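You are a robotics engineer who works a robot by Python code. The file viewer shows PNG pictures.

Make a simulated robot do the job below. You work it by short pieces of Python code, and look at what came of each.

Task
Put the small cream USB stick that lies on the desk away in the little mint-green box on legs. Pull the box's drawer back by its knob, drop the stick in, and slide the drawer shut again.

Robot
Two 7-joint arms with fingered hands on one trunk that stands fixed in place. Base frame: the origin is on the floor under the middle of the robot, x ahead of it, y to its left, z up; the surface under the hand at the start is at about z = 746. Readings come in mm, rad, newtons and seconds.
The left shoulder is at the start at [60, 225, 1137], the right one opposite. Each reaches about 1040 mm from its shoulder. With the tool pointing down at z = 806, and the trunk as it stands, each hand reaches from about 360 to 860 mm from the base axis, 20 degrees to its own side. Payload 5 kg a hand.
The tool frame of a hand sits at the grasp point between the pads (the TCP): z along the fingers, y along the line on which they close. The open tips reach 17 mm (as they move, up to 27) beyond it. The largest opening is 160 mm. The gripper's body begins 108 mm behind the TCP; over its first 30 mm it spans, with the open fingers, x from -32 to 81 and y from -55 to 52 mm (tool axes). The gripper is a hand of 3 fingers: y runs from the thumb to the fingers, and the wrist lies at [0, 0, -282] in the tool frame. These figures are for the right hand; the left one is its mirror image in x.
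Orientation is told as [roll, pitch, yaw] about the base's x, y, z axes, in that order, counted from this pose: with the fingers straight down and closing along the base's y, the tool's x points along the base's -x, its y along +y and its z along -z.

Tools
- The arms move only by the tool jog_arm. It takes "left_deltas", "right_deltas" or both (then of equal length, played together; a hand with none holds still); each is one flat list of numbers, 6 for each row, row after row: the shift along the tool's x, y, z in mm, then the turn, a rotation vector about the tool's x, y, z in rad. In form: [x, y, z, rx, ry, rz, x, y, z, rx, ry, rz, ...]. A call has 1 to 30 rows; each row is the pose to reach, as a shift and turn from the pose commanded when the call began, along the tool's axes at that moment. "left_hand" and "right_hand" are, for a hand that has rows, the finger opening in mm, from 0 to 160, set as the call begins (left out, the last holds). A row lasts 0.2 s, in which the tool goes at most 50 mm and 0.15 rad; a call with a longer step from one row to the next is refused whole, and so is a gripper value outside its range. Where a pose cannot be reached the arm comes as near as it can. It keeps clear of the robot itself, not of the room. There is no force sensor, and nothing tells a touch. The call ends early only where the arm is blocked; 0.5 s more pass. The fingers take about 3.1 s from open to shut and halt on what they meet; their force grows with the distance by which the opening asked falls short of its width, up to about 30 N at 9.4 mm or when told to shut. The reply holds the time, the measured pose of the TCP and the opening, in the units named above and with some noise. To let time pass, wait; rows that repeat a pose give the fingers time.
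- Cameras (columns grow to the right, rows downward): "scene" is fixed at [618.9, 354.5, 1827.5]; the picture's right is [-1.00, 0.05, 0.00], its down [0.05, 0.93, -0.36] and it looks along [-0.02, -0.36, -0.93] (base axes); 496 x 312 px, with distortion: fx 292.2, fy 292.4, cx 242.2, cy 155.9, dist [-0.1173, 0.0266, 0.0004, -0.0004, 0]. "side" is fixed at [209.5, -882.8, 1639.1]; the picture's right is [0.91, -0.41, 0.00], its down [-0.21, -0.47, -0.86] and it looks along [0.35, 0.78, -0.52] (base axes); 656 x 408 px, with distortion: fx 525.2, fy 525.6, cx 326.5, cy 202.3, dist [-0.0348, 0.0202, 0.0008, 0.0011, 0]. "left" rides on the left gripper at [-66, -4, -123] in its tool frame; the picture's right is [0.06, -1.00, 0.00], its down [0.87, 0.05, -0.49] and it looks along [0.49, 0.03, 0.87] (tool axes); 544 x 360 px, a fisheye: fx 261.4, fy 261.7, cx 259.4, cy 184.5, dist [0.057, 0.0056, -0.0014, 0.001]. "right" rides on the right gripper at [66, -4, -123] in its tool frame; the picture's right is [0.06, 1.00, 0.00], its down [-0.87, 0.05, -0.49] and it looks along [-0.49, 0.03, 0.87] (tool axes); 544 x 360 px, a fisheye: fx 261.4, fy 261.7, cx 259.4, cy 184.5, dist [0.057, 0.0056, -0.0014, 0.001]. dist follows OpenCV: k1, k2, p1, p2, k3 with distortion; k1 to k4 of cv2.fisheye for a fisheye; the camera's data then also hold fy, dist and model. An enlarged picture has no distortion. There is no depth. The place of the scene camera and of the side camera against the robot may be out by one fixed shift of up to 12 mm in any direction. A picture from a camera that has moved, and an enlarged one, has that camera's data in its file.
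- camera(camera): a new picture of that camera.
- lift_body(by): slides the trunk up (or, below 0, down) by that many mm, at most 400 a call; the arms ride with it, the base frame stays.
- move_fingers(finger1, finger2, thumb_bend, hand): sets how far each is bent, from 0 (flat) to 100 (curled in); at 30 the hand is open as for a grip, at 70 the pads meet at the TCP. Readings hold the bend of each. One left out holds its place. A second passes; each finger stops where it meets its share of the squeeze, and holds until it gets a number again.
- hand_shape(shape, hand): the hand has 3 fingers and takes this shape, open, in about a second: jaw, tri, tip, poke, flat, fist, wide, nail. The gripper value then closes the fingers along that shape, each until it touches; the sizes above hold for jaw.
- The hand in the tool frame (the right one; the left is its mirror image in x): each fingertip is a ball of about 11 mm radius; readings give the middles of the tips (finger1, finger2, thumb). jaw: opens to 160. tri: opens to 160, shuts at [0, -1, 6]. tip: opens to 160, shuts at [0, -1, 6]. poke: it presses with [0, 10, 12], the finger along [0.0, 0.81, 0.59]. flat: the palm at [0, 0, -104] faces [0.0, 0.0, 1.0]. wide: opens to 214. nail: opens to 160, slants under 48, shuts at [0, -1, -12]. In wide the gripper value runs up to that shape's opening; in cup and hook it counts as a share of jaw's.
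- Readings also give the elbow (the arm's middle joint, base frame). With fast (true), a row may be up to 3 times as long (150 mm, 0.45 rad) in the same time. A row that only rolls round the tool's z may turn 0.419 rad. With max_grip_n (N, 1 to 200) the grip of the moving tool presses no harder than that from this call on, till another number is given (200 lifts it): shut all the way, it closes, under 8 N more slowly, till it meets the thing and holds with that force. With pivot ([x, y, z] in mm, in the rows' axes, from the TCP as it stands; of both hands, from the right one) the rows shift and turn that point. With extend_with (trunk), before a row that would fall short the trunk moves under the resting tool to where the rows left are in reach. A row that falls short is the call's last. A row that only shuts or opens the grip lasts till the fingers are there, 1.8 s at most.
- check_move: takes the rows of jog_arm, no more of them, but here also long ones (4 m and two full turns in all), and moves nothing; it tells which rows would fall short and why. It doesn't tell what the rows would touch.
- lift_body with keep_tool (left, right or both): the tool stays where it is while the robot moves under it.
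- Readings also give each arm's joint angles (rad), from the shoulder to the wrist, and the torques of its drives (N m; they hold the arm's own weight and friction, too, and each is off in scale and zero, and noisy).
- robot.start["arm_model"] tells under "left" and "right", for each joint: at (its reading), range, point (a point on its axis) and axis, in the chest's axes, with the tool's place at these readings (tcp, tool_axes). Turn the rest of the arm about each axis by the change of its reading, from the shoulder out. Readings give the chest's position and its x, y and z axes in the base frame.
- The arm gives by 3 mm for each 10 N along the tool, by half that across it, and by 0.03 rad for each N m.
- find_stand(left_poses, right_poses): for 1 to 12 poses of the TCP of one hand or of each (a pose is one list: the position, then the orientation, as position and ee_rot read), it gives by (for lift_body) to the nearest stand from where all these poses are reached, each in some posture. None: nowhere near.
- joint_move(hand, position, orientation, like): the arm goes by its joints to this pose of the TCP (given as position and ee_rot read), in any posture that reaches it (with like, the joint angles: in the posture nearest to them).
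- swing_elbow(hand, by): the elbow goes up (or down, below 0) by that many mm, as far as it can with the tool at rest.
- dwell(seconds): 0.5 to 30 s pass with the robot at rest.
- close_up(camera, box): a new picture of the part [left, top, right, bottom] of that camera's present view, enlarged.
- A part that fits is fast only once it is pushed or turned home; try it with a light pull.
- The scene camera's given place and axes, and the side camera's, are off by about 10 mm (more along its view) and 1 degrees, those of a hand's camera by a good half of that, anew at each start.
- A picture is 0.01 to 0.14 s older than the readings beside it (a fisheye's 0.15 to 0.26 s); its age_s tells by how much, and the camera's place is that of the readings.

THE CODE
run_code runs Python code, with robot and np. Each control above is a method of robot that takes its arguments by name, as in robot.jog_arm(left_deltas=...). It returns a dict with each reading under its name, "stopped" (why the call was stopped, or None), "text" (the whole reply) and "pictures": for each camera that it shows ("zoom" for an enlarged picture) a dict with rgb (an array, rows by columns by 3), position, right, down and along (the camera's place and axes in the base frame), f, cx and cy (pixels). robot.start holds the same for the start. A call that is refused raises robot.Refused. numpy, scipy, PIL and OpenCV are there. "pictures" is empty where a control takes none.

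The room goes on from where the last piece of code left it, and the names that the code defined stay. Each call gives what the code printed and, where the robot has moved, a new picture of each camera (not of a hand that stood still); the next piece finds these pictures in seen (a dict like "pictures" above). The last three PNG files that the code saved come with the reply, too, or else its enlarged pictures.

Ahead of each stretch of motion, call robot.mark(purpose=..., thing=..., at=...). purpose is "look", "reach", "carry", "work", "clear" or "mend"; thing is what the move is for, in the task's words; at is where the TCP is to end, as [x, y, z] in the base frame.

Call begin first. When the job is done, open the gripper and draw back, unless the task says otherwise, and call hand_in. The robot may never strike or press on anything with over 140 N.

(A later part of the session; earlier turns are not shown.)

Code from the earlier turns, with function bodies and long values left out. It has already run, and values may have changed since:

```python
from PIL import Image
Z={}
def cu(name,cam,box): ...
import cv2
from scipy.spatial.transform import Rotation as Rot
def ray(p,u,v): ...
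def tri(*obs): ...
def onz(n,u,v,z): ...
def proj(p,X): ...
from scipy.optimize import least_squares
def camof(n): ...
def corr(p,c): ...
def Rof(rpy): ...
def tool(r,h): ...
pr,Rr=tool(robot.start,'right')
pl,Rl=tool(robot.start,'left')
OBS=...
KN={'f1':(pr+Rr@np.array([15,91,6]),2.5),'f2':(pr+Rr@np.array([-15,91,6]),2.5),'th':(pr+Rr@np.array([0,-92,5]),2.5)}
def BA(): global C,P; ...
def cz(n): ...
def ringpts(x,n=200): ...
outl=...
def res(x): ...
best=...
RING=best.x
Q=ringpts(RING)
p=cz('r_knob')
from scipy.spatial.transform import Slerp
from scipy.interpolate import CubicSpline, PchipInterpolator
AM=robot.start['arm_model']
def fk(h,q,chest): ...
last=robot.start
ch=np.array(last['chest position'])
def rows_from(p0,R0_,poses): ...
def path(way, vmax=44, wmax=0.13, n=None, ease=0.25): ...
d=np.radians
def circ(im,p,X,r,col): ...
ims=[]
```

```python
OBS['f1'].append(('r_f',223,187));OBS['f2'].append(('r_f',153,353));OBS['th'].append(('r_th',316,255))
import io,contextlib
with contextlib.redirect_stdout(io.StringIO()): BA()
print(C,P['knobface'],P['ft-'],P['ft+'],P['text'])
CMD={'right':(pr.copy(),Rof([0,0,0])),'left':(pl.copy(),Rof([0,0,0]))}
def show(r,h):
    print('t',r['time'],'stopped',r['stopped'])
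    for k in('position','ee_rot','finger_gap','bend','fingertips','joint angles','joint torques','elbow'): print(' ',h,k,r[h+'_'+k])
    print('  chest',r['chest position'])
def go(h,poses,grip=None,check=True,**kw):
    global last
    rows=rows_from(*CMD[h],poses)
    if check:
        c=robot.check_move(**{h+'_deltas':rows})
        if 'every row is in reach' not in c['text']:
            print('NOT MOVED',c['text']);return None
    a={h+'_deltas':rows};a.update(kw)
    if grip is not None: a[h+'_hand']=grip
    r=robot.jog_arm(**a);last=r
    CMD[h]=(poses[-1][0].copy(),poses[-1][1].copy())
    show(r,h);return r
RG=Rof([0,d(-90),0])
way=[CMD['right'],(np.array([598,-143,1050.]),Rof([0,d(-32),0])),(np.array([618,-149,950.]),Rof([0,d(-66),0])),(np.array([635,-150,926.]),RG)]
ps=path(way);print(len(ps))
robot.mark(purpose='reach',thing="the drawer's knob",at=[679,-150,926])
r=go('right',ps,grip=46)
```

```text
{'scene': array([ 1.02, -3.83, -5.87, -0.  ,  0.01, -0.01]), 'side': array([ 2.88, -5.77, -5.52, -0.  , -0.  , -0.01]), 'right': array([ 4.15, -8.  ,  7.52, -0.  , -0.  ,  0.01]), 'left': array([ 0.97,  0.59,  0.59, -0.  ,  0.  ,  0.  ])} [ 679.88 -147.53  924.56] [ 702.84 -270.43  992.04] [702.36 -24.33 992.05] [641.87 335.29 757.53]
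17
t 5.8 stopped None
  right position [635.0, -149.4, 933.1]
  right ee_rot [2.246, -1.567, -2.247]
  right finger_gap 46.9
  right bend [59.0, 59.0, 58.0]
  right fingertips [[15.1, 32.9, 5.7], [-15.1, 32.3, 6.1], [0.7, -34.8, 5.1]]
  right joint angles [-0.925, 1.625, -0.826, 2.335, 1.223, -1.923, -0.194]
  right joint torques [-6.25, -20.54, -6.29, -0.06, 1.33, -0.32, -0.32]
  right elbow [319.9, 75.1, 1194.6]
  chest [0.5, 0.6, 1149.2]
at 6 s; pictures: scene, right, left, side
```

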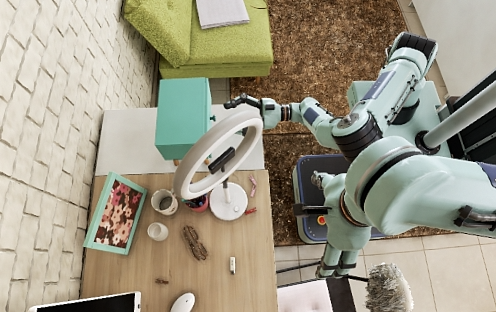

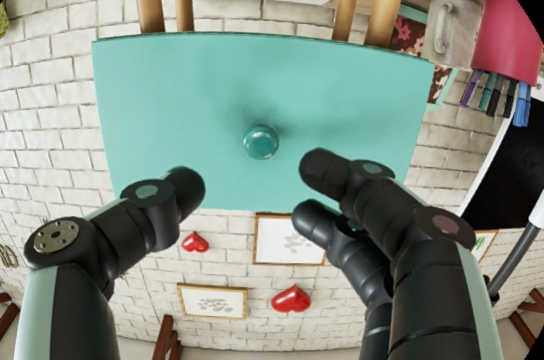

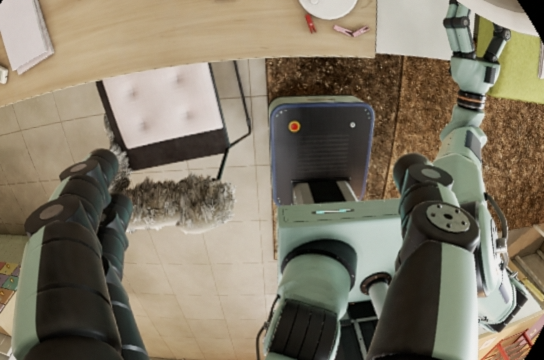

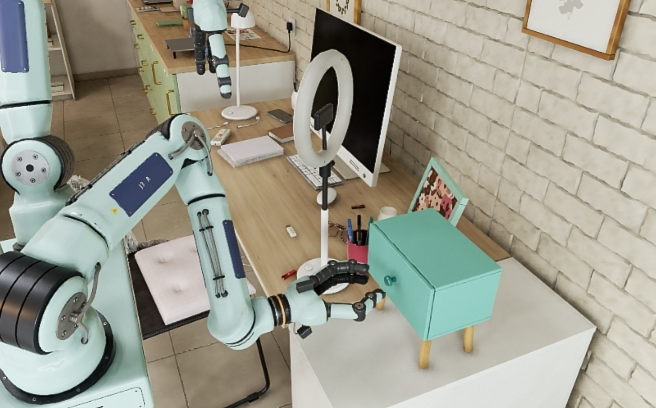

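```python
q0=np.array(last['right_joint angles']);ch=np.array(last['chest position'])
pts,t,R=fk('right',q0,ch);print(pts,t,R)
print(tool(last,'right'))
def jac(h,q,ch):
    pts,t,R=fk(h,q,ch);J=np.zeros((6,7));Je=np.zeros((3,7))
    for i in range(7):
        dq=q.copy();dq[i]+=1e-5;p2,t2,R2=fk(h,dq,ch)
        J[:3,i]=(t2-t)/1e-5/300;J[3:,i]=Rot.from_matrix(R2@R.T).as_rotvec()/1e-5
    return J,pts,t,R
def ik(h,q,p,Rt,ch,it=30):
    q=np.array(q,float)
    for _ in range(it):
        J,pts,t,R=jac(h,q,ch);e=np.r_[(p-t)/300,Rot.from_matrix(Rt@R.T).as_rotvec()]
        if np.linalg.norm(e)<1e-4:break
        dq=J.T@np.linalg.solve(J@J.T+1e-4*np.eye(6),e);m=np.abs(dq).max()
        q+=dq*min(1,0.2/m)
    return q,np.linalg.norm(e)
def selfmotion(h,q,p,Rt,ch,sg,N=150,every=6):
    lim=np.array(AM[h]['range']);q,_=ik(h,q,p,Rt,ch);prev=None;out=[]
    for k in range(N):
        J,pts,t,R=jac(h,q,ch);n=np.linalg.svd(J)[2][-1]
        if prev is None: n=n*np.sign(n[0])*sg
        elif n@prev<0:n=-n
        prev=n;ok=((q>lim[:,0])&(q<lim[:,1])).all()
        out.append((q.copy(),pts[3],ok))
        if every and k%every==0: print(k,q,pts[3].round(),ok)
        if not ok: 
            if every: print('limit',k,q,pts[3].round())
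            break
        q,_=ik(h,q+0.06*n,p,Rt,ch)
    return out
for sg in(1,-1):
    print('dir',sg);selfmotion('right',q0,t,R,ch,sg)
cu('r_k2','right',[160,100,360,260])
cu('sd_k2','side',[320,240,420,320])
cu('s_k2','scene',[200,75,270,125])
```

```text
[[  60.4  -165.7   977.8 ]
 [  60.4  -224.29 1138.3 ]
 [ 132.82 -131.82 1165.1 ]
 [ 323.82   75.8  1196.64]
 [ 354.95   14.4  1098.89]
 [ 353.01 -149.86  923.59]
 [ 423.01 -149.84  923.57]] [ 634.71 -149.8   923.71] [[ 0. -0.  1.]
 [ 0.  1.  0.]
 [-1.  0.  0.]]
(array([ 635. , -149.4,  933.1]), array([[ 0.,  0.,  1.],
       [ 0.,  1., -0.],
       [-1.,  0.,  0.]]))
dir 1
0 [-0.93  1.62 -0.83  2.33  1.22 -1.92 -0.19] [ 324.   76. 1197.] True
6 [-0.75  1.46 -0.69  2.34  1.24 -2.13 -0.31] [ 371.   13. 1239.] True
12 [-0.56  1.33 -0.52  2.33  1.23 -2.31 -0.43] [ 408.  -61. 1263.] True
18 [-0.35  1.24 -0.33  2.33  1.19 -2.45 -0.57] [ 433. -141. 1270.] True
24 [-0.14  1.19 -0.14  2.33  1.1  -2.53 -0.75] [ 445. -216. 1260.] True
30 [ 0.05  1.18  0.04  2.33  0.97 -2.54 -0.95] [ 447. -282. 1240.] True
36 [ 0.23  1.2   0.19  2.33  0.82 -2.5  -1.18] [ 441. -336. 1213.] True
42 [ 0.38  1.24  0.33  2.33  0.66 -2.43 -1.4 ] [ 429. -383. 1181.] True
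48 [ 0.52  1.3   0.46  2.33  0.5  -2.33 -1.63] [ 412. -422. 1145.] True
54 [ 0.66  1.38  0.58  2.33  0.34 -2.22 -1.87] [ 390. -454. 1103.] True
60 [ 0.79  1.47  0.69  2.33  0.18 -2.09 -2.1 ] [ 363. -479. 1057.] True
66 [ 0.91  1.58  0.79  2.33  0.04 -1.95 -2.33] [ 330. -495. 1007.] True
72 [ 1.02  1.71  0.88  2.33 -0.08 -1.79 -2.56] [ 292. -499.  955.] True
78 [ 1.13  1.85  0.96  2.33 -0.19 -1.63 -2.79] [ 251. -490.  902.] True
84 [ 1.24  2.    1.03  2.33 -0.27 -1.46 -3.02] [ 208. -466.  851.] False
limit 84 [ 1.24  2.    1.03  2.33 -0.27 -1.46 -3.02] [ 208. -466.  851.]
dir -1
0 [-0.93  1.62 -0.83  2.33  1.22 -1.92 -0.19] [ 324.   76. 1197.] True
6 [-1.08  1.81 -0.94  2.33  1.18 -1.71 -0.08] [ 271.  120. 1140.] True
12 [-1.21  2.   -1.03  2.33  1.13 -1.5   0.04] [ 216.  142. 1073.] True
limit 14 [-1.26  2.07 -1.06  2.33  1.1  -1.43  0.08] [ 199.  144. 1050.]
r_k2 {'position': array([ 512.1, -153.3,  866.6]), 'right': array([-0.  ,  1.  , -0.06]), 'down': array([-0.49,  0.05,  0.87]), 'along': array([0.87, 0.03, 0.49]), 'f': 661.7, 'cx': 269.9, 'cy': 284.7, 'age_s': 0.169, 'rgb': (544, 544, 3)}
sd_k2 {'position': array([ 209.5, -882.8, 1639.1]), 'right': array([ 0.91, -0.41,  0.  ]), 'down': array([-0.21, -0.47, -0.86]), 'along': array([ 0.35,  0.78, -0.52]), 'f': 2699.3, 'cx': 104.2, 'cy': -193.8, 'age_s': 0.104, 'rgb': (412, 656, 3)}
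s_k2 {'position': array([ 618.9,  354.5, 1827.5]), 'right': array([-1.  ,  0.05,  0.  ]), 'down': array([ 0.05,  0.93, -0.36]), 'along': array([-0.02, -0.36, -0.93]), 'f': 1791.3, 'cx': 292.6, 'cy': 501.3, 'age_s': 0.114, 'rgb': (312, 496, 3)}
at 6 s; pictures: r_k2.png, sd_k2.png, s_k2.png
```

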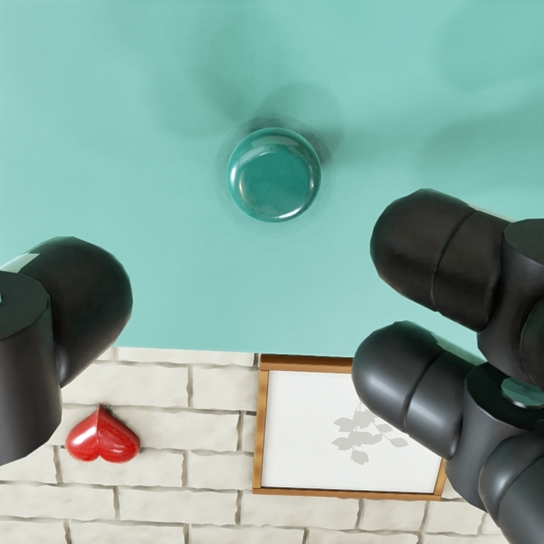

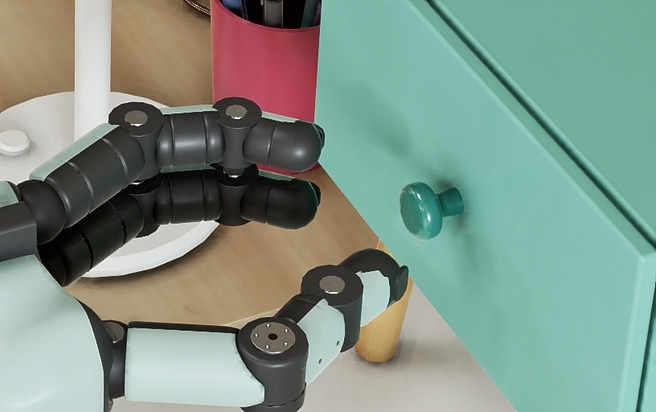

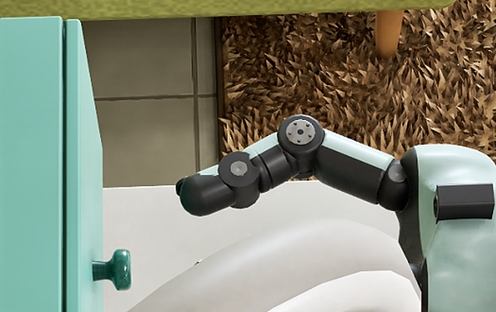

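```python
sm=selfmotion('right',q0,t,R,ch,1,every=0)
def dev(qa,qb,n=9):
    out=[]
    for s in np.linspace(0,1,n):
        pts,tt,RR=fk('right',qa+(qb-qa)*s,ch)
        tips=np.array([tt+RR@np.array(v) for v in([15,33,6],[-15,33,6],[0,-35,5])])
        out.append(np.r_[tt-t,np.degrees(Rot.from_matrix(RR@R.T).magnitude()),tips[:,0].max()+11])
    return np.array(out)
for a,b in((0,30),(0,36),(0,42),(0,54),(18,42),(18,54),(30,54)):
    print(a,b);print(dev(sm[a][0],sm[b][0],5).round(0))
p2,R2=tool(last,'right')
OBS['knobface'].append(('r_k2',275,181));OBS['knobface'].append(('sd_k2',411,213));OBS['knobface'].append(('s_k2',130,270))
for n,v,o in(('f1b',[15,32.7,6],[('r_k2',424,241),('sd_k2',293,203)]),('f2b',[-15,32.7,6],[('r_k2',399,367),('sd_k2',296,146)]),('thb',[0,-34.6,5.2],[('r_k2',80,290),('sd_k2',381,277),('s_k2',202,196)])):
    OBS[n]=o;KN[n]=(p2+R2@np.array(v),1.5)
BA()
print({k:KN[k][0] for k in KN})
```

```text
0 30
[[  0.   0.   0.   0. 652.]
 [-25.  -5. -73.   9. 629.]
 [-37.   9. -95.  12. 617.]
 [-26.  17. -68.   9. 627.]
 [ -0.  -0.  -0.   0. 652.]]
0 36
[[   0.    0.    0.    0.  652.]
 [ -36.   -5.  -98.   13.  618.]
 [ -54.   18. -127.   17.  600.]
 [ -36.   30.  -89.   12.  616.]
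 [  -0.   -0.    0.    0.  652.]]
0 42
[[   0.    0.    0.    0.  652.]
 [ -49.   -5. -124.   16.  606.]
 [ -74.   30. -159.   22.  580.]
 [ -49.   47. -110.   16.  605.]
 [  -0.   -0.    0.    0.  652.]]
0 54
[[   0.    0.    0.    0.  652.]
 [ -81.   -5. -177.   24.  575.]
 [-126.   60. -221.   33.  529.]
 [ -80.   90. -146.   24.  577.]
 [  -0.    0.    0.    0.  652.]]
18 42
[[ -0.  -0.  -0.   0. 652.]
 [-11.   9. -34.   5. 641.]
 [-15.  16. -45.   6. 637.]
 [-11.  16. -32.   5. 641.]
 [ -0.  -0.   0.   0. 652.]]
18 54
[[ -0.  -0.  -0.   0. 652.]
 [-24.  17. -66.   9. 629.]
 [-35.  36. -85.  12. 619.]
 [-24.  37. -59.   9. 629.]
 [ -0.   0.   0.   0. 652.]]
30 54
[[ -0.  -0.  -0.   0. 652.]
 [ -8.   9. -24.   3. 644.]
 [-11.  15. -31.   5. 641.]
 [ -8.  13. -23.   3. 644.]
 [ -0.   0.   0.   0. 652.]]
cost 17.97092800536867 168
scene [ 1.76 -8.19 -6.87] [-0.45  0.36 -0.57]
side [ 5.19 -1.53 -6.15] [-0.02 -0.22 -0.56]
right [ 3.09 -8.2   8.21] [-0.07  0.18  0.39]
left [-0.11  0.82  0.8 ] [-0.16 -0.   -0.01]
red [564.81 156.36 756.23] [[-0.6, -0.1], [-0.2, 0.6], [1.2, -1.3]]
pink1 [552.44  78.83 751.56] [[-0.0, -0.7], [0.1, -1.2]]
pink2 [552.27  36.63 760.91] [[0.0, 0.6], [-0.1, 1.1]]
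button [619.45 149.55 766.82] [[0.3, 0.4], [0.3, 0.8], [0.2, 0.5], [0.4, 0.3]]
deskc [491.28  -5.78 745.68] [[0.2, -0.2], [0.7, -0.7], [-0.2, -0.1], [0.5, 0.1]]
text [640.98 338.93 758.14] [[-0.5, -1.0], [-0.8, 0.4], [-0.2, 0.1]]
plug [641.47 377.18 756.4 ] [[0.2, 0.1], [-0.8, -0.2], [-0.7, 0.9]]
knobface [ 680.34 -145.15  922.41] [[3.8, 1.0], [0.9, 0.0], [0.6, -0.2], [-1.7, -0.2], [0.1, 0.2], [1.1, -0.1]]
tb- [ 870.33 -270.27  990.06] [[0.5, 0.1], [0.9, -0.1], [1.1, -0.1]]
tb+ [871.77 -20.19 989.37] [[-0.9, 0.0], [-0.6, -0.5], [-0.1, 0.6]]
tf- [ 713.09 -270.17  991.37] [[0.3, 0.5], [-0.3, 0.5], [0.3, -0.4]]
tf+ [712.52 -20.81 991.04] [[0.1, -0.6], [0.7, -0.4]]
ft- [ 703.32 -269.12  989.68] [[-0.1, -0.0], [-0.6, 0.1], [-0.7, -0.1]]
ft+ [702.38 -22.71 991.17] [[0.1, -0.8], [1.0, -0.6]]
fb- [ 702.66 -269.06  856.04] [[0.0, -0.2], [0.2, -0.1]]
fb+ [702.36 -20.42 856.16] [[-0.0, 0.0], [-0.0, 0.0]]
f1 [ 556.81  -42.56 1201.67] [[1.1, -0.4], [0.8, 0.9], [0.9, 0.8]]
f2 [ 587.7   -42.44 1201.84] [[-0.9, -0.8], [-1.1, 0.1], [0.1, -0.3]]
th [ 571.07 -228.09 1201.59] [[0.6, -1.4], [0.3, -1.2]]
f1b [ 640.75 -116.12  918.47] [[-0.1, -0.0], [0.4, 0.3]]
f2b [ 640.48 -116.44  948.93] [[0.1, -0.5], [0.3, 0.3]]
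thb [ 640.9  -185.01  933.38] [[-1.6, 0.5], [-6.4, -0.0], [-4.6, 1.3]]
{'f1': array([ 556.48,  -43.16, 1202.38]), 'f2': array([ 586.48,  -43.22, 1202.38]), 'th': array([ 571.12, -226.19, 1203.02]), 'f1b': array([ 641.07, -116.66,  918.21]), 'f2b': array([ 641.  , -116.75,  948.21]), 'thb': array([ 640.17, -184.01,  933.01])}
at 6 s; pictures: none, as the robot has not moved
```

```python
robot.mark(purpose='reach',thing="the drawer's knob",at=[683,-147,922.5])
r=robot.swing_elbow(hand='right',by=100);last=r
print(r['text'][:300]);show(r,'right')
```

```text
time: 7.5
left_position: [450.7, 281.4, 1261.5]
left_ee_rot: [-0.003, 0.0, 0.0]
left_finger_gap: 159.8
left_shape: jaw
left_bend: [30.0, 30.0, 30.0]
left_fingertips: [[-14.7, 90.9, 5.8], [15.2, 91.0, 6.3], [0.0, -92.3, 4.6]]
left_joint angles: [-0.162, 0.014, 0.047, 1.689, -0.922, 1.836, 1.234]
left
t 7.5 stopped None
  right position [634.8, -149.1, 933.3]
  right ee_rot [2.27, -1.567, -2.271]
  right finger_gap 46.9
  right bend [59.0, 59.0, 58.0]
  right fingertips [[15.1, 32.9, 5.7], [-15.1, 32.3, 6.1], [0.7, -34.8, 5.1]]
  right joint angles [-0.567, 1.33, -0.52, 2.337, 1.232, -2.304, -0.428]
  right joint torques [-7.14, -20.68, -2.15, -1.41, 0.4, -0.63, -0.33]
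  right elbow [405.0, -61.7, 1260.3]
  chest [-0.5, -0.8, 1146.6]
at 7 s; pictures: scene, side
```

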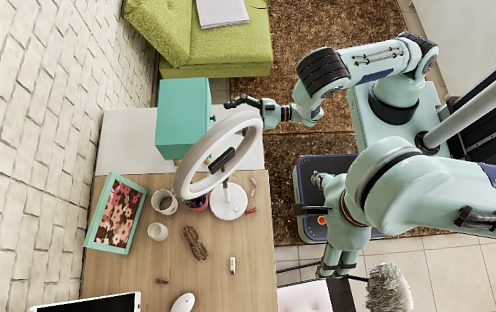

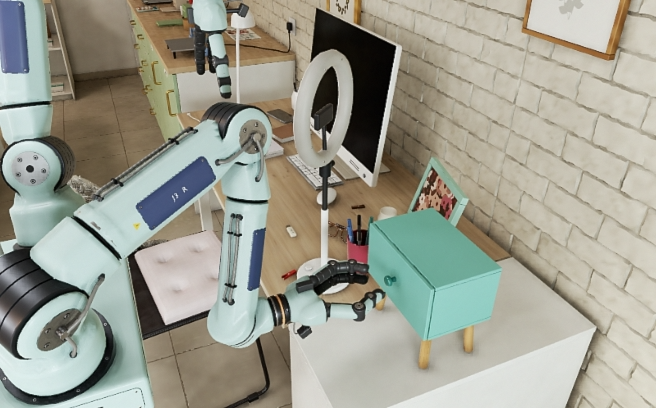

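```python
q1=np.array(last['right_joint angles']);ch=np.array([0.5,0.3,1148.])
_,t1,R1=fk('right',q1,ch);off=tool(last,'right')[0]-t1;print(off)
tgt=np.array([640,-147.6,922.5])
for k in(30,32,33,34,36):
    qb,e=ik('right',sm[k][0],tgt-off,RG,ch)
    D=[]
    for s in np.linspace(0,1,21):
        pts,tt,RR=fk('right',q1+(qb-q1)*s,ch);D.append(tt+off)
    D=np.array(D);print(k,qb,pts[3].round(),'min z',D[:,2].min(),'max x',D[:,0].max(),D[:,1].min(),D[:,1].max())
```

```text
[-0.01  0.2   8.87]
30 [ 0.04  1.21  0.03  2.31  0.96 -2.52 -0.96] [ 449. -277. 1232.] min z 894.9930057741353 max x 639.9999614747493 -149.1 -139.7324427796428
32 [ 0.1   1.21  0.08  2.31  0.91 -2.51 -1.03] [ 448. -296. 1224.] min z 888.6166243678664 max x 639.9999649039947 -149.1 -137.34609930137626
33 [ 0.13  1.21  0.11  2.31  0.89 -2.51 -1.07] [ 447. -305. 1220.] min z 885.309408423945 max x 639.9999666498974 -149.1 -136.03757337415834
34 [ 0.16  1.21  0.13  2.31  0.86 -2.5  -1.1 ] [ 446. -314. 1215.] min z 881.9402330442571 max x 639.9999683787338 -149.1 -134.65358542257513
36 [ 0.22  1.22  0.18  2.31  0.81 -2.48 -1.18] [ 443. -331. 1206.] min z 875.0326422142339 max x 639.9999716947985 -149.1 -131.66282849341675
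at 7 s; pictures: none, as the robot has not moved
```

```python
qb,e=ik('right',sm[34][0],tgt-off,RG,ch)
r=robot.joint_move(hand='right',position=[float(x) for x in tgt],orientation=[0.0,float(-np.pi/2),0.0],like=[float(x) for x in qb]);last=r
show(r,'right');CMD['right']=(tgt.copy(),RG.copy())
print(tool(r,'right'))
cu('r_k3','right',[160,100,360,260])
```

```text
t 10.4 stopped None
  right position [640.9, -147.6, 932.6]
  right ee_rot [1.904, -1.568, -1.903]
  right finger_gap 46.9
  right bend [59.0, 59.0, 58.0]
  right fingertips [[15.1, 32.9, 5.7], [-15.1, 32.3, 6.1], [0.7, -34.8, 5.1]]
  right joint angles [0.148, 1.201, 0.127, 2.313, 0.871, -2.496, -1.093]
  right joint torques [-8.25, -22.21, 6.0, -1.1, -1.07, -1.22, -0.35]
  right elbow [446.3, -314.2, 1226.3]
  chest [0.8, 1.2, 1151.6]
(array([ 640.9, -147.6,  932.6]), array([[ 0., -0.,  1.],
       [ 0.,  1.,  0.],
       [-1.,  0.,  0.]]))
r_k3 {'position': array([ 516.5, -152.4,  865.5]), 'right': array([-0.  ,  1.  , -0.06]), 'down': array([-0.49,  0.05,  0.87]), 'along': array([0.87, 0.03, 0.49]), 'f': 661.7, 'cx': 269.9, 'cy': 284.7, 'age_s': 0.158, 'rgb': (544, 544, 3)}
at 10 s; pictures: scene, right, side, r_k3.png
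```

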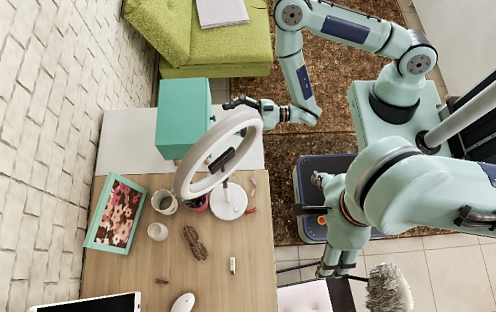

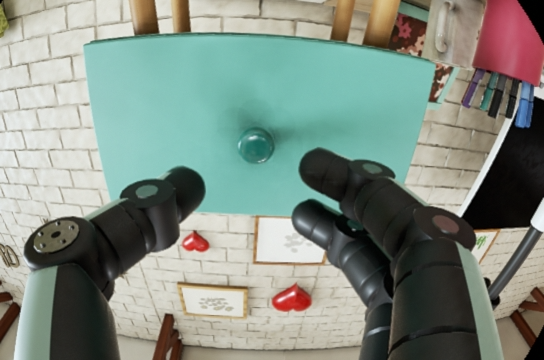

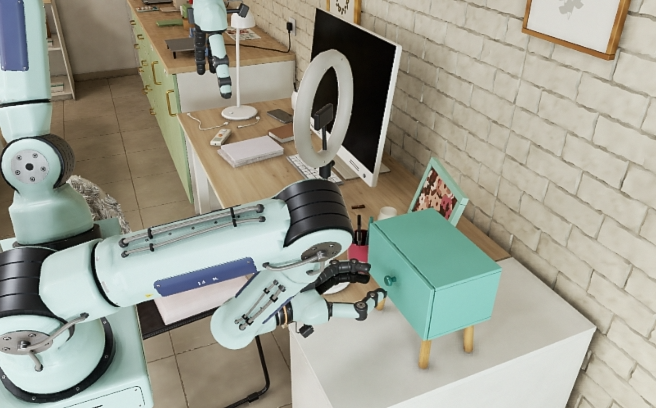

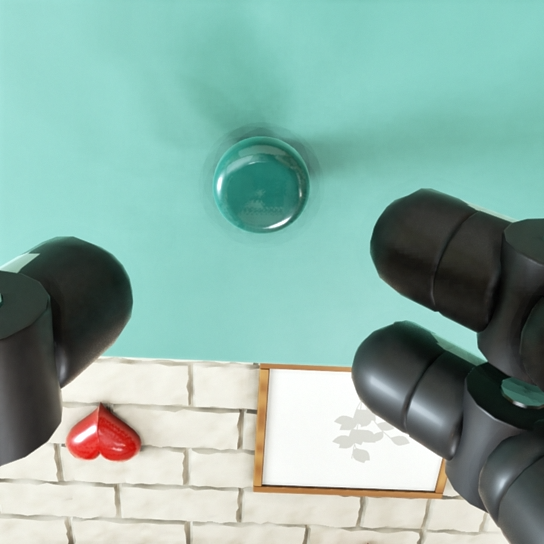

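```python
for n,(u,v) in(('r_k3',(262,185)),('r_k2',(274,174.5))):
    o,dd=ray(cz(n),u,v);print(n,o+dd*(685.3-o[0])/dd[0])
CMD['right']=(np.array([640.5,-147.6,932.6]),RG.copy())
g=np.array([682.5,-147.6,922.5])
ps=path([CMD['right'],(np.array([660,-147.6,923.5]),RG),(g,RG)],vmax=14)
print(len(ps))
r=go('right',ps)
cu('r_k4','right',[180,130,340,260]);cu('s_k4','scene',[195,78,255,120])
```

```text
r_k3 [ 685.3  -147.27  922.93]
r_k2 [ 685.3  -144.92  922.56]
5
t 11.9 stopped None
  right position [683.9, -146.1, 923.6]
  right ee_rot [2.247, -1.566, -2.245]
  right finger_gap 46.9
  right bend [59.0, 59.0, 58.0]
  right fingertips [[15.1, 32.9, 5.7], [-15.1, 32.3, 6.1], [0.7, -34.8, 5.1]]
  right joint angles [0.059, 1.196, 0.042, 2.187, 0.782, -2.281, -1.138]
  right joint torques [-8.78, -23.68, 5.52, -2.49, -0.99, -1.28, -0.45]
  right elbow [448.6, -282.9, 1234.2]
  chest [0.6, 1.3, 1151.5]
r_k4 {'position': array([ 559.9, -151.1,  856.2]), 'right': array([-0.  ,  1.  , -0.06]), 'down': array([-0.49,  0.05,  0.87]), 'along': array([0.87, 0.03, 0.49]), 'f': 844.9, 'cx': 269.6, 'cy': 235.1, 'age_s': 0.178, 'rgb': (544, 544, 3)}
s_k4 {'position': array([ 618.9,  354.5, 1827.5]), 'right': array([-1.  ,  0.05,  0.  ]), 'down': array([ 0.05,  0.93, -0.36]), 'along': array([-0.02, -0.36, -0.93]), 'f': 2127.9, 'cx': 374.8, 'cy': 573.2, 'age_s': 0.123, 'rgb': (312, 496, 3)}
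at 12 s; pictures: scene, right, side, r_k4.png, s_k4.png
```

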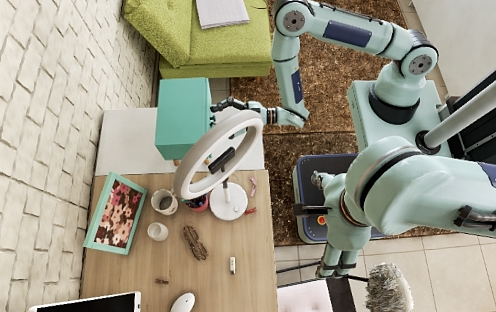

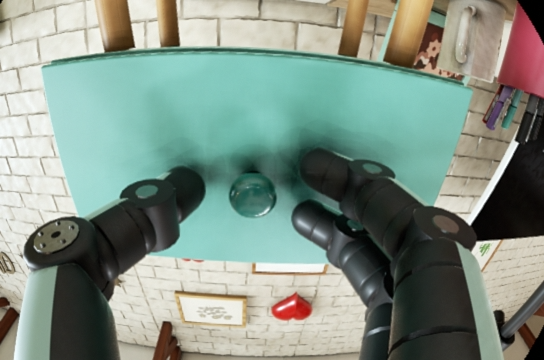

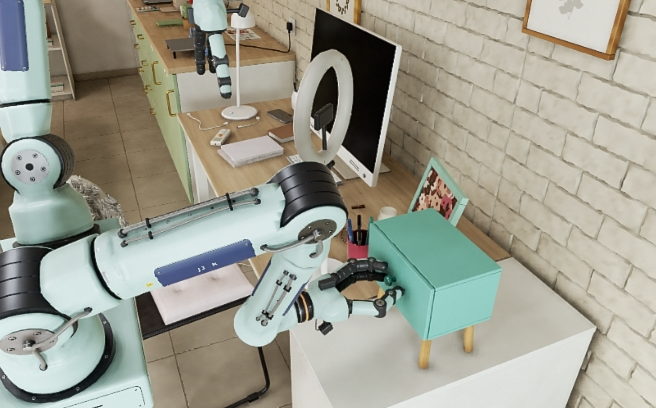

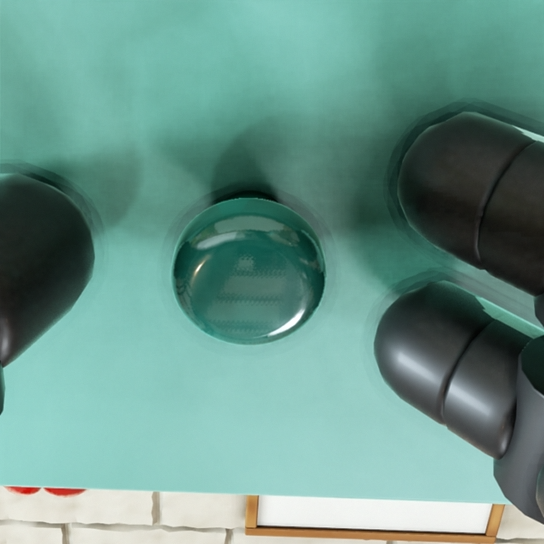

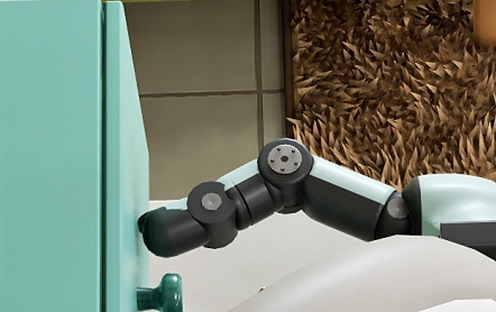

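```python
r=go('right',[CMD['right']],grip=0,check=False,max_grip_n=22)
cu('r_k5','right',[180,130,340,260]);cu('s_k5','scene',[195,78,255,120])
```

```text
t 14.0 stopped None
  right position [683.7, -145.6, 923.9]
  right ee_rot [2.094, -1.566, -2.091]
  right finger_gap 16.6
  right bend [67.0, 68.0, 64.0]
  right fingertips [[14.5, 15.4, 5.8], [-14.7, 15.5, 6.2], [-0.6, -22.9, 5.1]]
  right joint angles [0.058, 1.196, 0.042, 2.189, 0.782, -2.281, -1.14]
  right joint torques [-7.31, -23.69, 5.29, -2.83, -0.62, -1.22, -0.4]
  right elbow [447.0, -282.1, 1236.0]
  chest [0.6, 1.3, 1151.5]
r_k5 {'position': array([ 559.7, -150.6,  856.5]), 'right': array([-0.  ,  1.  , -0.06]), 'down': array([-0.49,  0.05,  0.87]), 'along': array([0.87, 0.03, 0.49]), 'f': 844.9, 'cx': 269.6, 'cy': 235.1, 'age_s': 0.168, 'rgb': (544, 544, 3)}
s_k5 {'position': array([ 618.9,  354.5, 1827.5]), 'right': array([-1.  ,  0.05,  0.  ]), 'down': array([ 0.05,  0.93, -0.36]), 'along': array([-0.02, -0.36, -0.93]), 'f': 2127.9, 'cx': 374.8, 'cy': 573.2, 'age_s': 0.114, 'rgb': (312, 496, 3)}
at 14 s; pictures: scene, right, side, r_k5.png, s_k5.png
```

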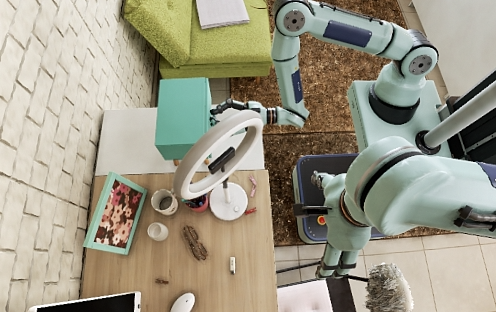

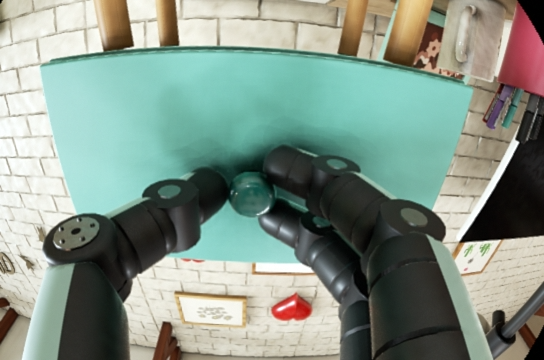

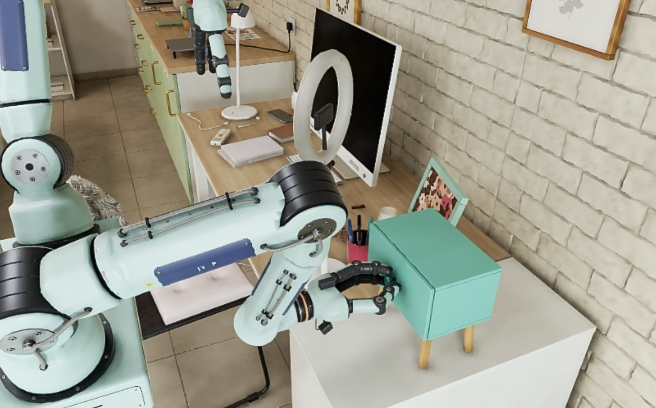

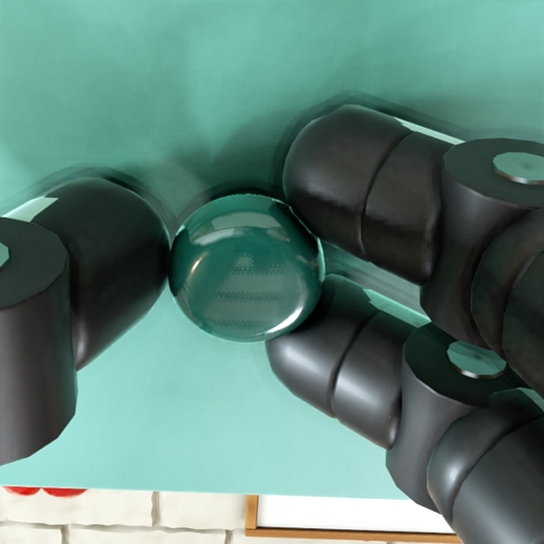

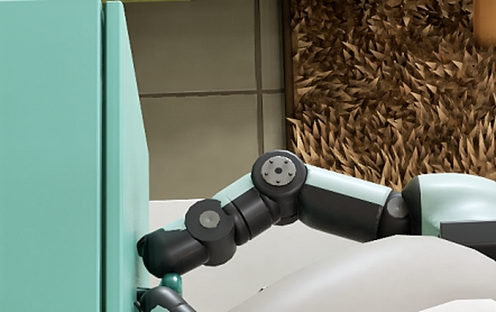

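```python
ch=np.array([0.5,0.5,1149.])
qa=np.array([0.148,1.201,0.127,2.313,0.871,-2.496,-1.093]);qn=np.array(last['right_joint angles'])
_,ta,Ra=fk('right',qa,ch);_,tn,Rn=fk('right',qn,ch);print(ta,tn)
q=qa.copy()
for s in np.linspace(0,1,10): q,_=ik('right',q,ta+(tn-ta)*s,Rn,ch)
print('minnorm',q,'real',qn)
q=qn.copy()
for s in np.linspace(0,100,11):
    q,e=ik('right',q,tn-[s,0,0],Rn,ch);print(s,q,fk('right',q,ch)[0][3].round())
for sg in(1,-1): selfmotion('right',q,tn-[100,0,0],Rn,ch,sg,N=60)
GK=CMD['right'][0].copy()
ps=path([CMD['right'],(GK-[100,0,0],RG)],vmax=12)
print(len(ps),robot.check_move(right_deltas=rows_from(*CMD['right'],ps))['text'])
```

```text
[ 640.2  -146.92  919.74] [ 682.83 -145.79  910.02]
minnorm [ 0.06  1.2   0.04  2.19  0.78 -2.28 -1.14] real [ 0.06  1.2   0.04  2.19  0.78 -2.28 -1.14]
0.0 [ 0.06  1.2   0.04  2.19  0.78 -2.28 -1.14] [ 448. -282. 1235.]
10.0 [ 0.08  1.2   0.06  2.21  0.8  -2.33 -1.13] [ 448. -287. 1231.]
20.0 [ 0.1   1.21  0.08  2.24  0.82 -2.38 -1.11] [ 448. -293. 1227.]
30.0 [ 0.12  1.21  0.09  2.26  0.84 -2.44 -1.1 ] [ 448. -300. 1221.]
40.0 [ 0.14  1.22  0.11  2.29  0.87 -2.49 -1.09] [ 448. -307. 1215.]
50.0 [ 0.17  1.23  0.14  2.31  0.89 -2.55 -1.08] [ 447. -315. 1207.]
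60.0 [ 0.2   1.25  0.16  2.34  0.91 -2.61 -1.06] [ 447. -325. 1199.]
70.0 [ 0.24  1.26  0.19  2.36  0.93 -2.68 -1.06] [ 445. -335. 1189.]
80.0 [ 0.28  1.28  0.22  2.38  0.95 -2.74 -1.05] [ 443. -346. 1177.]
90.0 [ 0.32  1.3   0.25  2.4   0.96 -2.81 -1.05] [ 440. -359. 1164.]
100.0 [ 0.37  1.33  0.28  2.42  0.97 -2.87 -1.06] [ 436. -372. 1150.]
0 [ 0.37  1.33  0.28  2.42  0.97 -2.87 -1.06] [ 436. -372. 1150.] False
limit 0 [ 0.37  1.33  0.28  2.42  0.97 -2.87 -1.06] [ 436. -372. 1150.]
0 [ 0.37  1.33  0.28  2.42  0.97 -2.87 -1.06] [ 436. -372. 1150.] False
limit 0 [ 0.37  1.33  0.28  2.42  0.97 -2.87 -1.06] [ 436. -372. 1150.]
12 every row is in reach
right fingertips at the last pose, as now bent (base frame): [[588.0, -132.0, 897.0], [588.0, -133.0, 927.0], [587.0, -171.0, 912.0]]
at 14 s; pictures: scene, side
```

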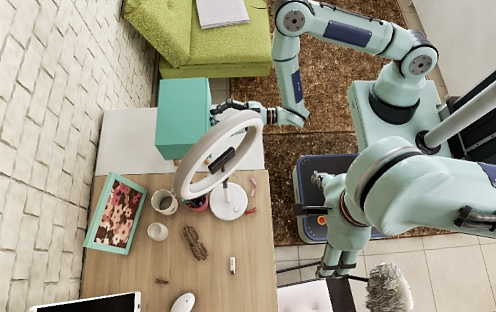

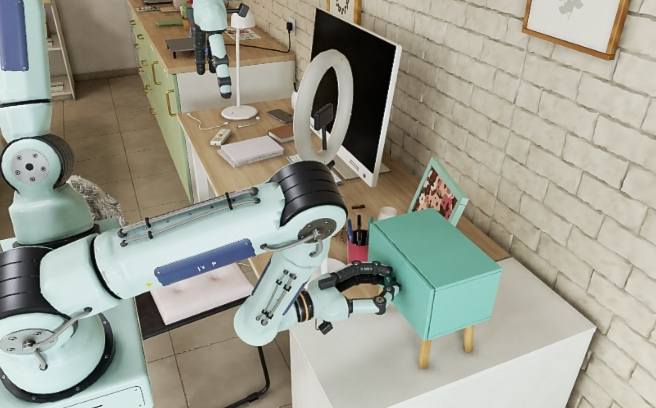

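```python
robot.mark(purpose='work',thing="the box's drawer",at=[588,-146,923])
ps=path([CMD['right'],(GK-[95,0,0],RG)],vmax=12)
r=go('right',ps,check=False)
cu('s_d1','scene',[140,65,280,175]);cu('sd_d1','side',[310,190,520,380])
```

```text
t 16.7 stopped None
  right position [588.1, -146.9, 923.3]
  right ee_rot [1.642, -1.566, -1.64]
  right finger_gap 13.6
  right bend [69.0, 69.0, 65.0]
  right fingertips [[15.4, 13.9, 6.5], [-15.5, 12.2, 5.1], [-0.5, -18.5, 3.5]]
  right joint angles [0.389, 1.316, 0.302, 2.421, 0.885, -2.78, -1.157]
  right joint torques [-6.67, -20.38, 7.31, 1.41, -1.3, -1.3, -0.42]
  right elbow [433.2, -380.4, 1148.6]
  chest [0.8, -0.2, 1148.9]
s_d1 {'position': array([ 618.9,  354.5, 1827.5]), 'right': array([-1.  ,  0.05,  0.  ]), 'down': array([ 0.05,  0.93, -0.36]), 'along': array([-0.02, -0.36, -0.93]), 'f': 808.9, 'cx': 340.0, 'cy': 258.0, 'age_s': 0.101, 'rgb': (312, 496, 3)}
sd_d1 {'position': array([ 209.5, -882.8, 1639.1]), 'right': array([ 0.91, -0.41,  0.  ]), 'down': array([-0.21, -0.47, -0.86]), 'along': array([ 0.35,  0.78, -0.52]), 'f': 1132.0, 'cx': 136.1, 'cy': 26.7, 'age_s': 0.091, 'rgb': (412, 656, 3)}
at 17 s; pictures: scene, right, side, s_d1.png, sd_d1.png
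```

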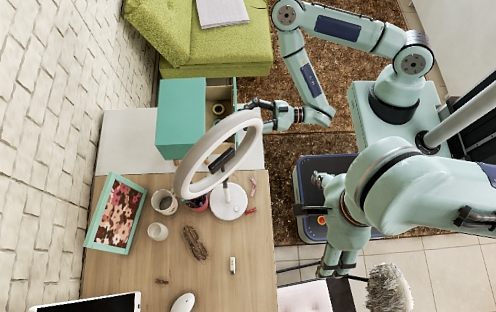

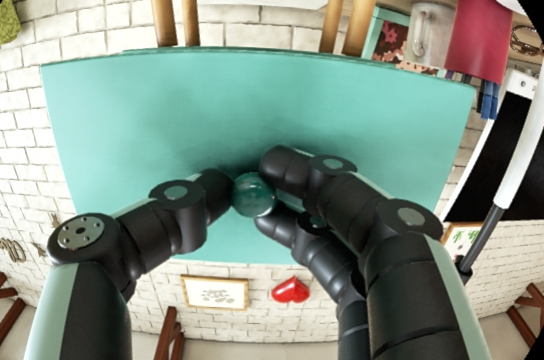

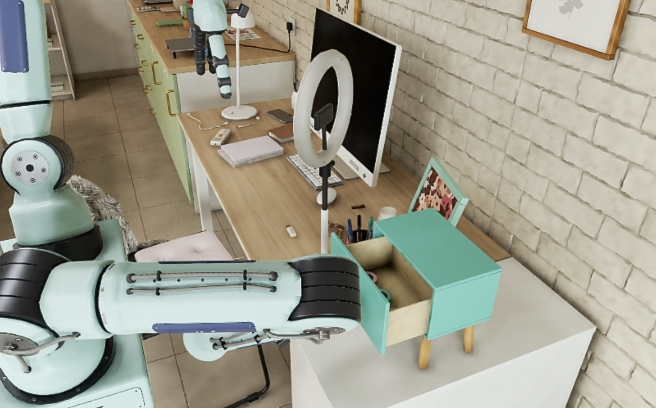

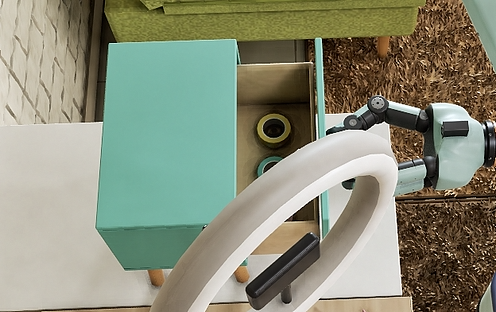

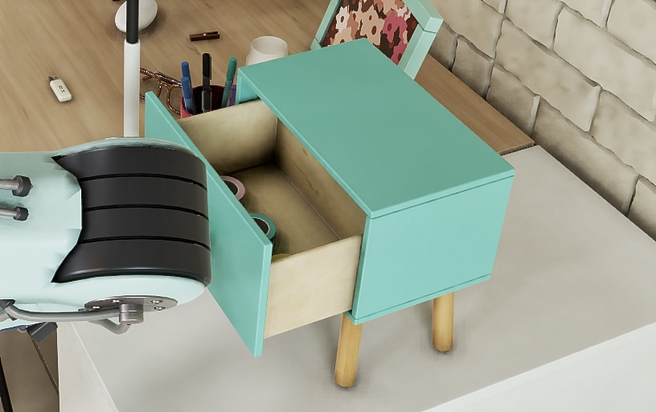

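```python
cu('s_d2','scene',[190,70,260,160]);cu('sd_d2','side',[335,225,445,335])
for n,(u,v) in dict(tb=(482+32.4,169),).items(): print(proj(cz('sd_d1'),P['tb-']),proj(cz('sd_d1'),P['tb+']),proj(cz('s_d1'),P['tb-']),proj(cz('s_d1'),P['tb+']))
```

```text
s_d2 {'position': array([ 618.9,  354.5, 1827.5]), 'right': array([-1.  ,  0.05,  0.  ]), 'down': array([ 0.05,  0.93, -0.36]), 'along': array([-0.02, -0.36, -0.93]), 'f': 999.2, 'cx': 307.6, 'cy': 297.6, 'age_s': 0.101, 'rgb': (312, 496, 3)}
sd_d2 {'position': array([ 209.5, -882.8, 1639.1]), 'right': array([ 0.91, -0.41,  0.  ]), 'down': array([-0.21, -0.47, -0.86]), 'along': array([ 0.35,  0.78, -0.52]), 'f': 1961.2, 'cx': 90.3, 'cy': -84.8, 'age_s': 0.091, 'rgb': (412, 656, 3)}
[[515.26 168.87]] [[365.83  38.51]] [[109.04  43.24]] [[ 94.73 228.62]]
at 17 s; pictures: s_d2.png, sd_d2.png
```

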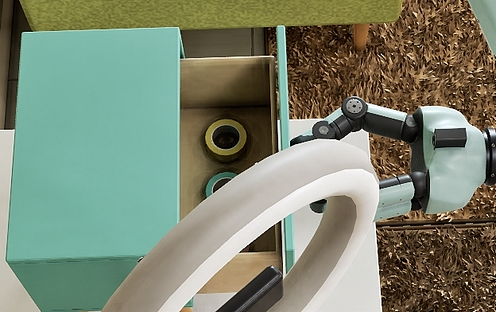

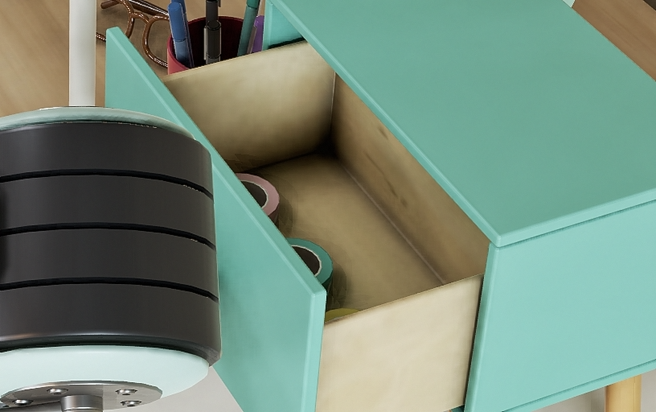

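```python
def ony(p,u,v,y):
    o,dd=ray(p,u,v);return o+dd*(y-o[1])/dd[1]
def onx(p,u,v,x):
    o,dd=ray(p,u,v);return o+dd*(x-o[0])/dd[0]
sd,sc=cz('sd_d2'),cz('s_d2')
print('front top -y',tri((sd,318,292),(sc,281,26)))
print('side wall top at carcass',tri((sd,485,275),(sc,184,58)))
print('teal roll',tri((sd,297,260),(sc,224,190)))
print('back floor corner +y',ony(sd,331,150,-38),ony(sd,331,150,-42))
print('back floor pt',[onz(sd,443,283,z) for z in(865,870,875)])
print('floor -y edge',[ony(sc,225,107,y) for y in(-252,-255,-258)])
for z in(885,890):
  print('yellow',onz(sc,226,137,z),'teal',onz(sd,297,260,z),'pink',onz(sd,246,194,z))
print('roll dia',onz(sc,205,137,888),onz(sc,247,137,888))
print('+y wall top',onz(sd,165,76,975),onz(sd,305,41,975))
print('inner front',onz(sc,271,57,975),onz(sc,275,57,975),onz(sc,277,26,990),onz(sc,285,26,990))
```

```text
front top -y (array([ 609.49, -269.06,  989.29]), array([0.44, 0.44]))
side wall top at carcass (array([ 713.7 , -259.41,  955.11]), array([2.33, 2.33]))
teal roll (array([ 675.92, -140.  ,  883.41]), array([0.53, 0.53]))
back floor corner +y [757.2  -38.   865.66] [754.64 -42.   869.31]
back floor pt [array([ 755.68, -173.32,  865.  ]), array([ 752.19, -177.91,  870.  ]), array([ 748.7 , -182.51,  875.  ])]
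floor -y edge [array([ 675.02, -252.  ,  867.71]), array([ 675.31, -255.  ,  862.87]), array([ 675.6 , -258.  ,  858.04])]
yellow [ 673.37 -203.61  885.  ] teal [ 674.4  -141.51  885.  ] pink [674.87 -76.59 885.  ]
yellow [ 673.07 -200.7   890.  ] teal [ 671.36 -146.44  890.  ] pink [671.82 -81.94 890.  ]
roll dia [ 695.88 -202.7   888.  ] [ 650.49 -201.04  888.  ]
+y wall top [626.27 -59.08 975.  ] [718.43 -59.67 975.  ]
inner front [ 621.16 -242.44  975.  ] [ 617.09 -242.3   975.  ] [ 613.95 -268.91  990.  ] [ 605.85 -268.62  990.  ]
at 17 s; pictures: none, as the robot has not moved
```

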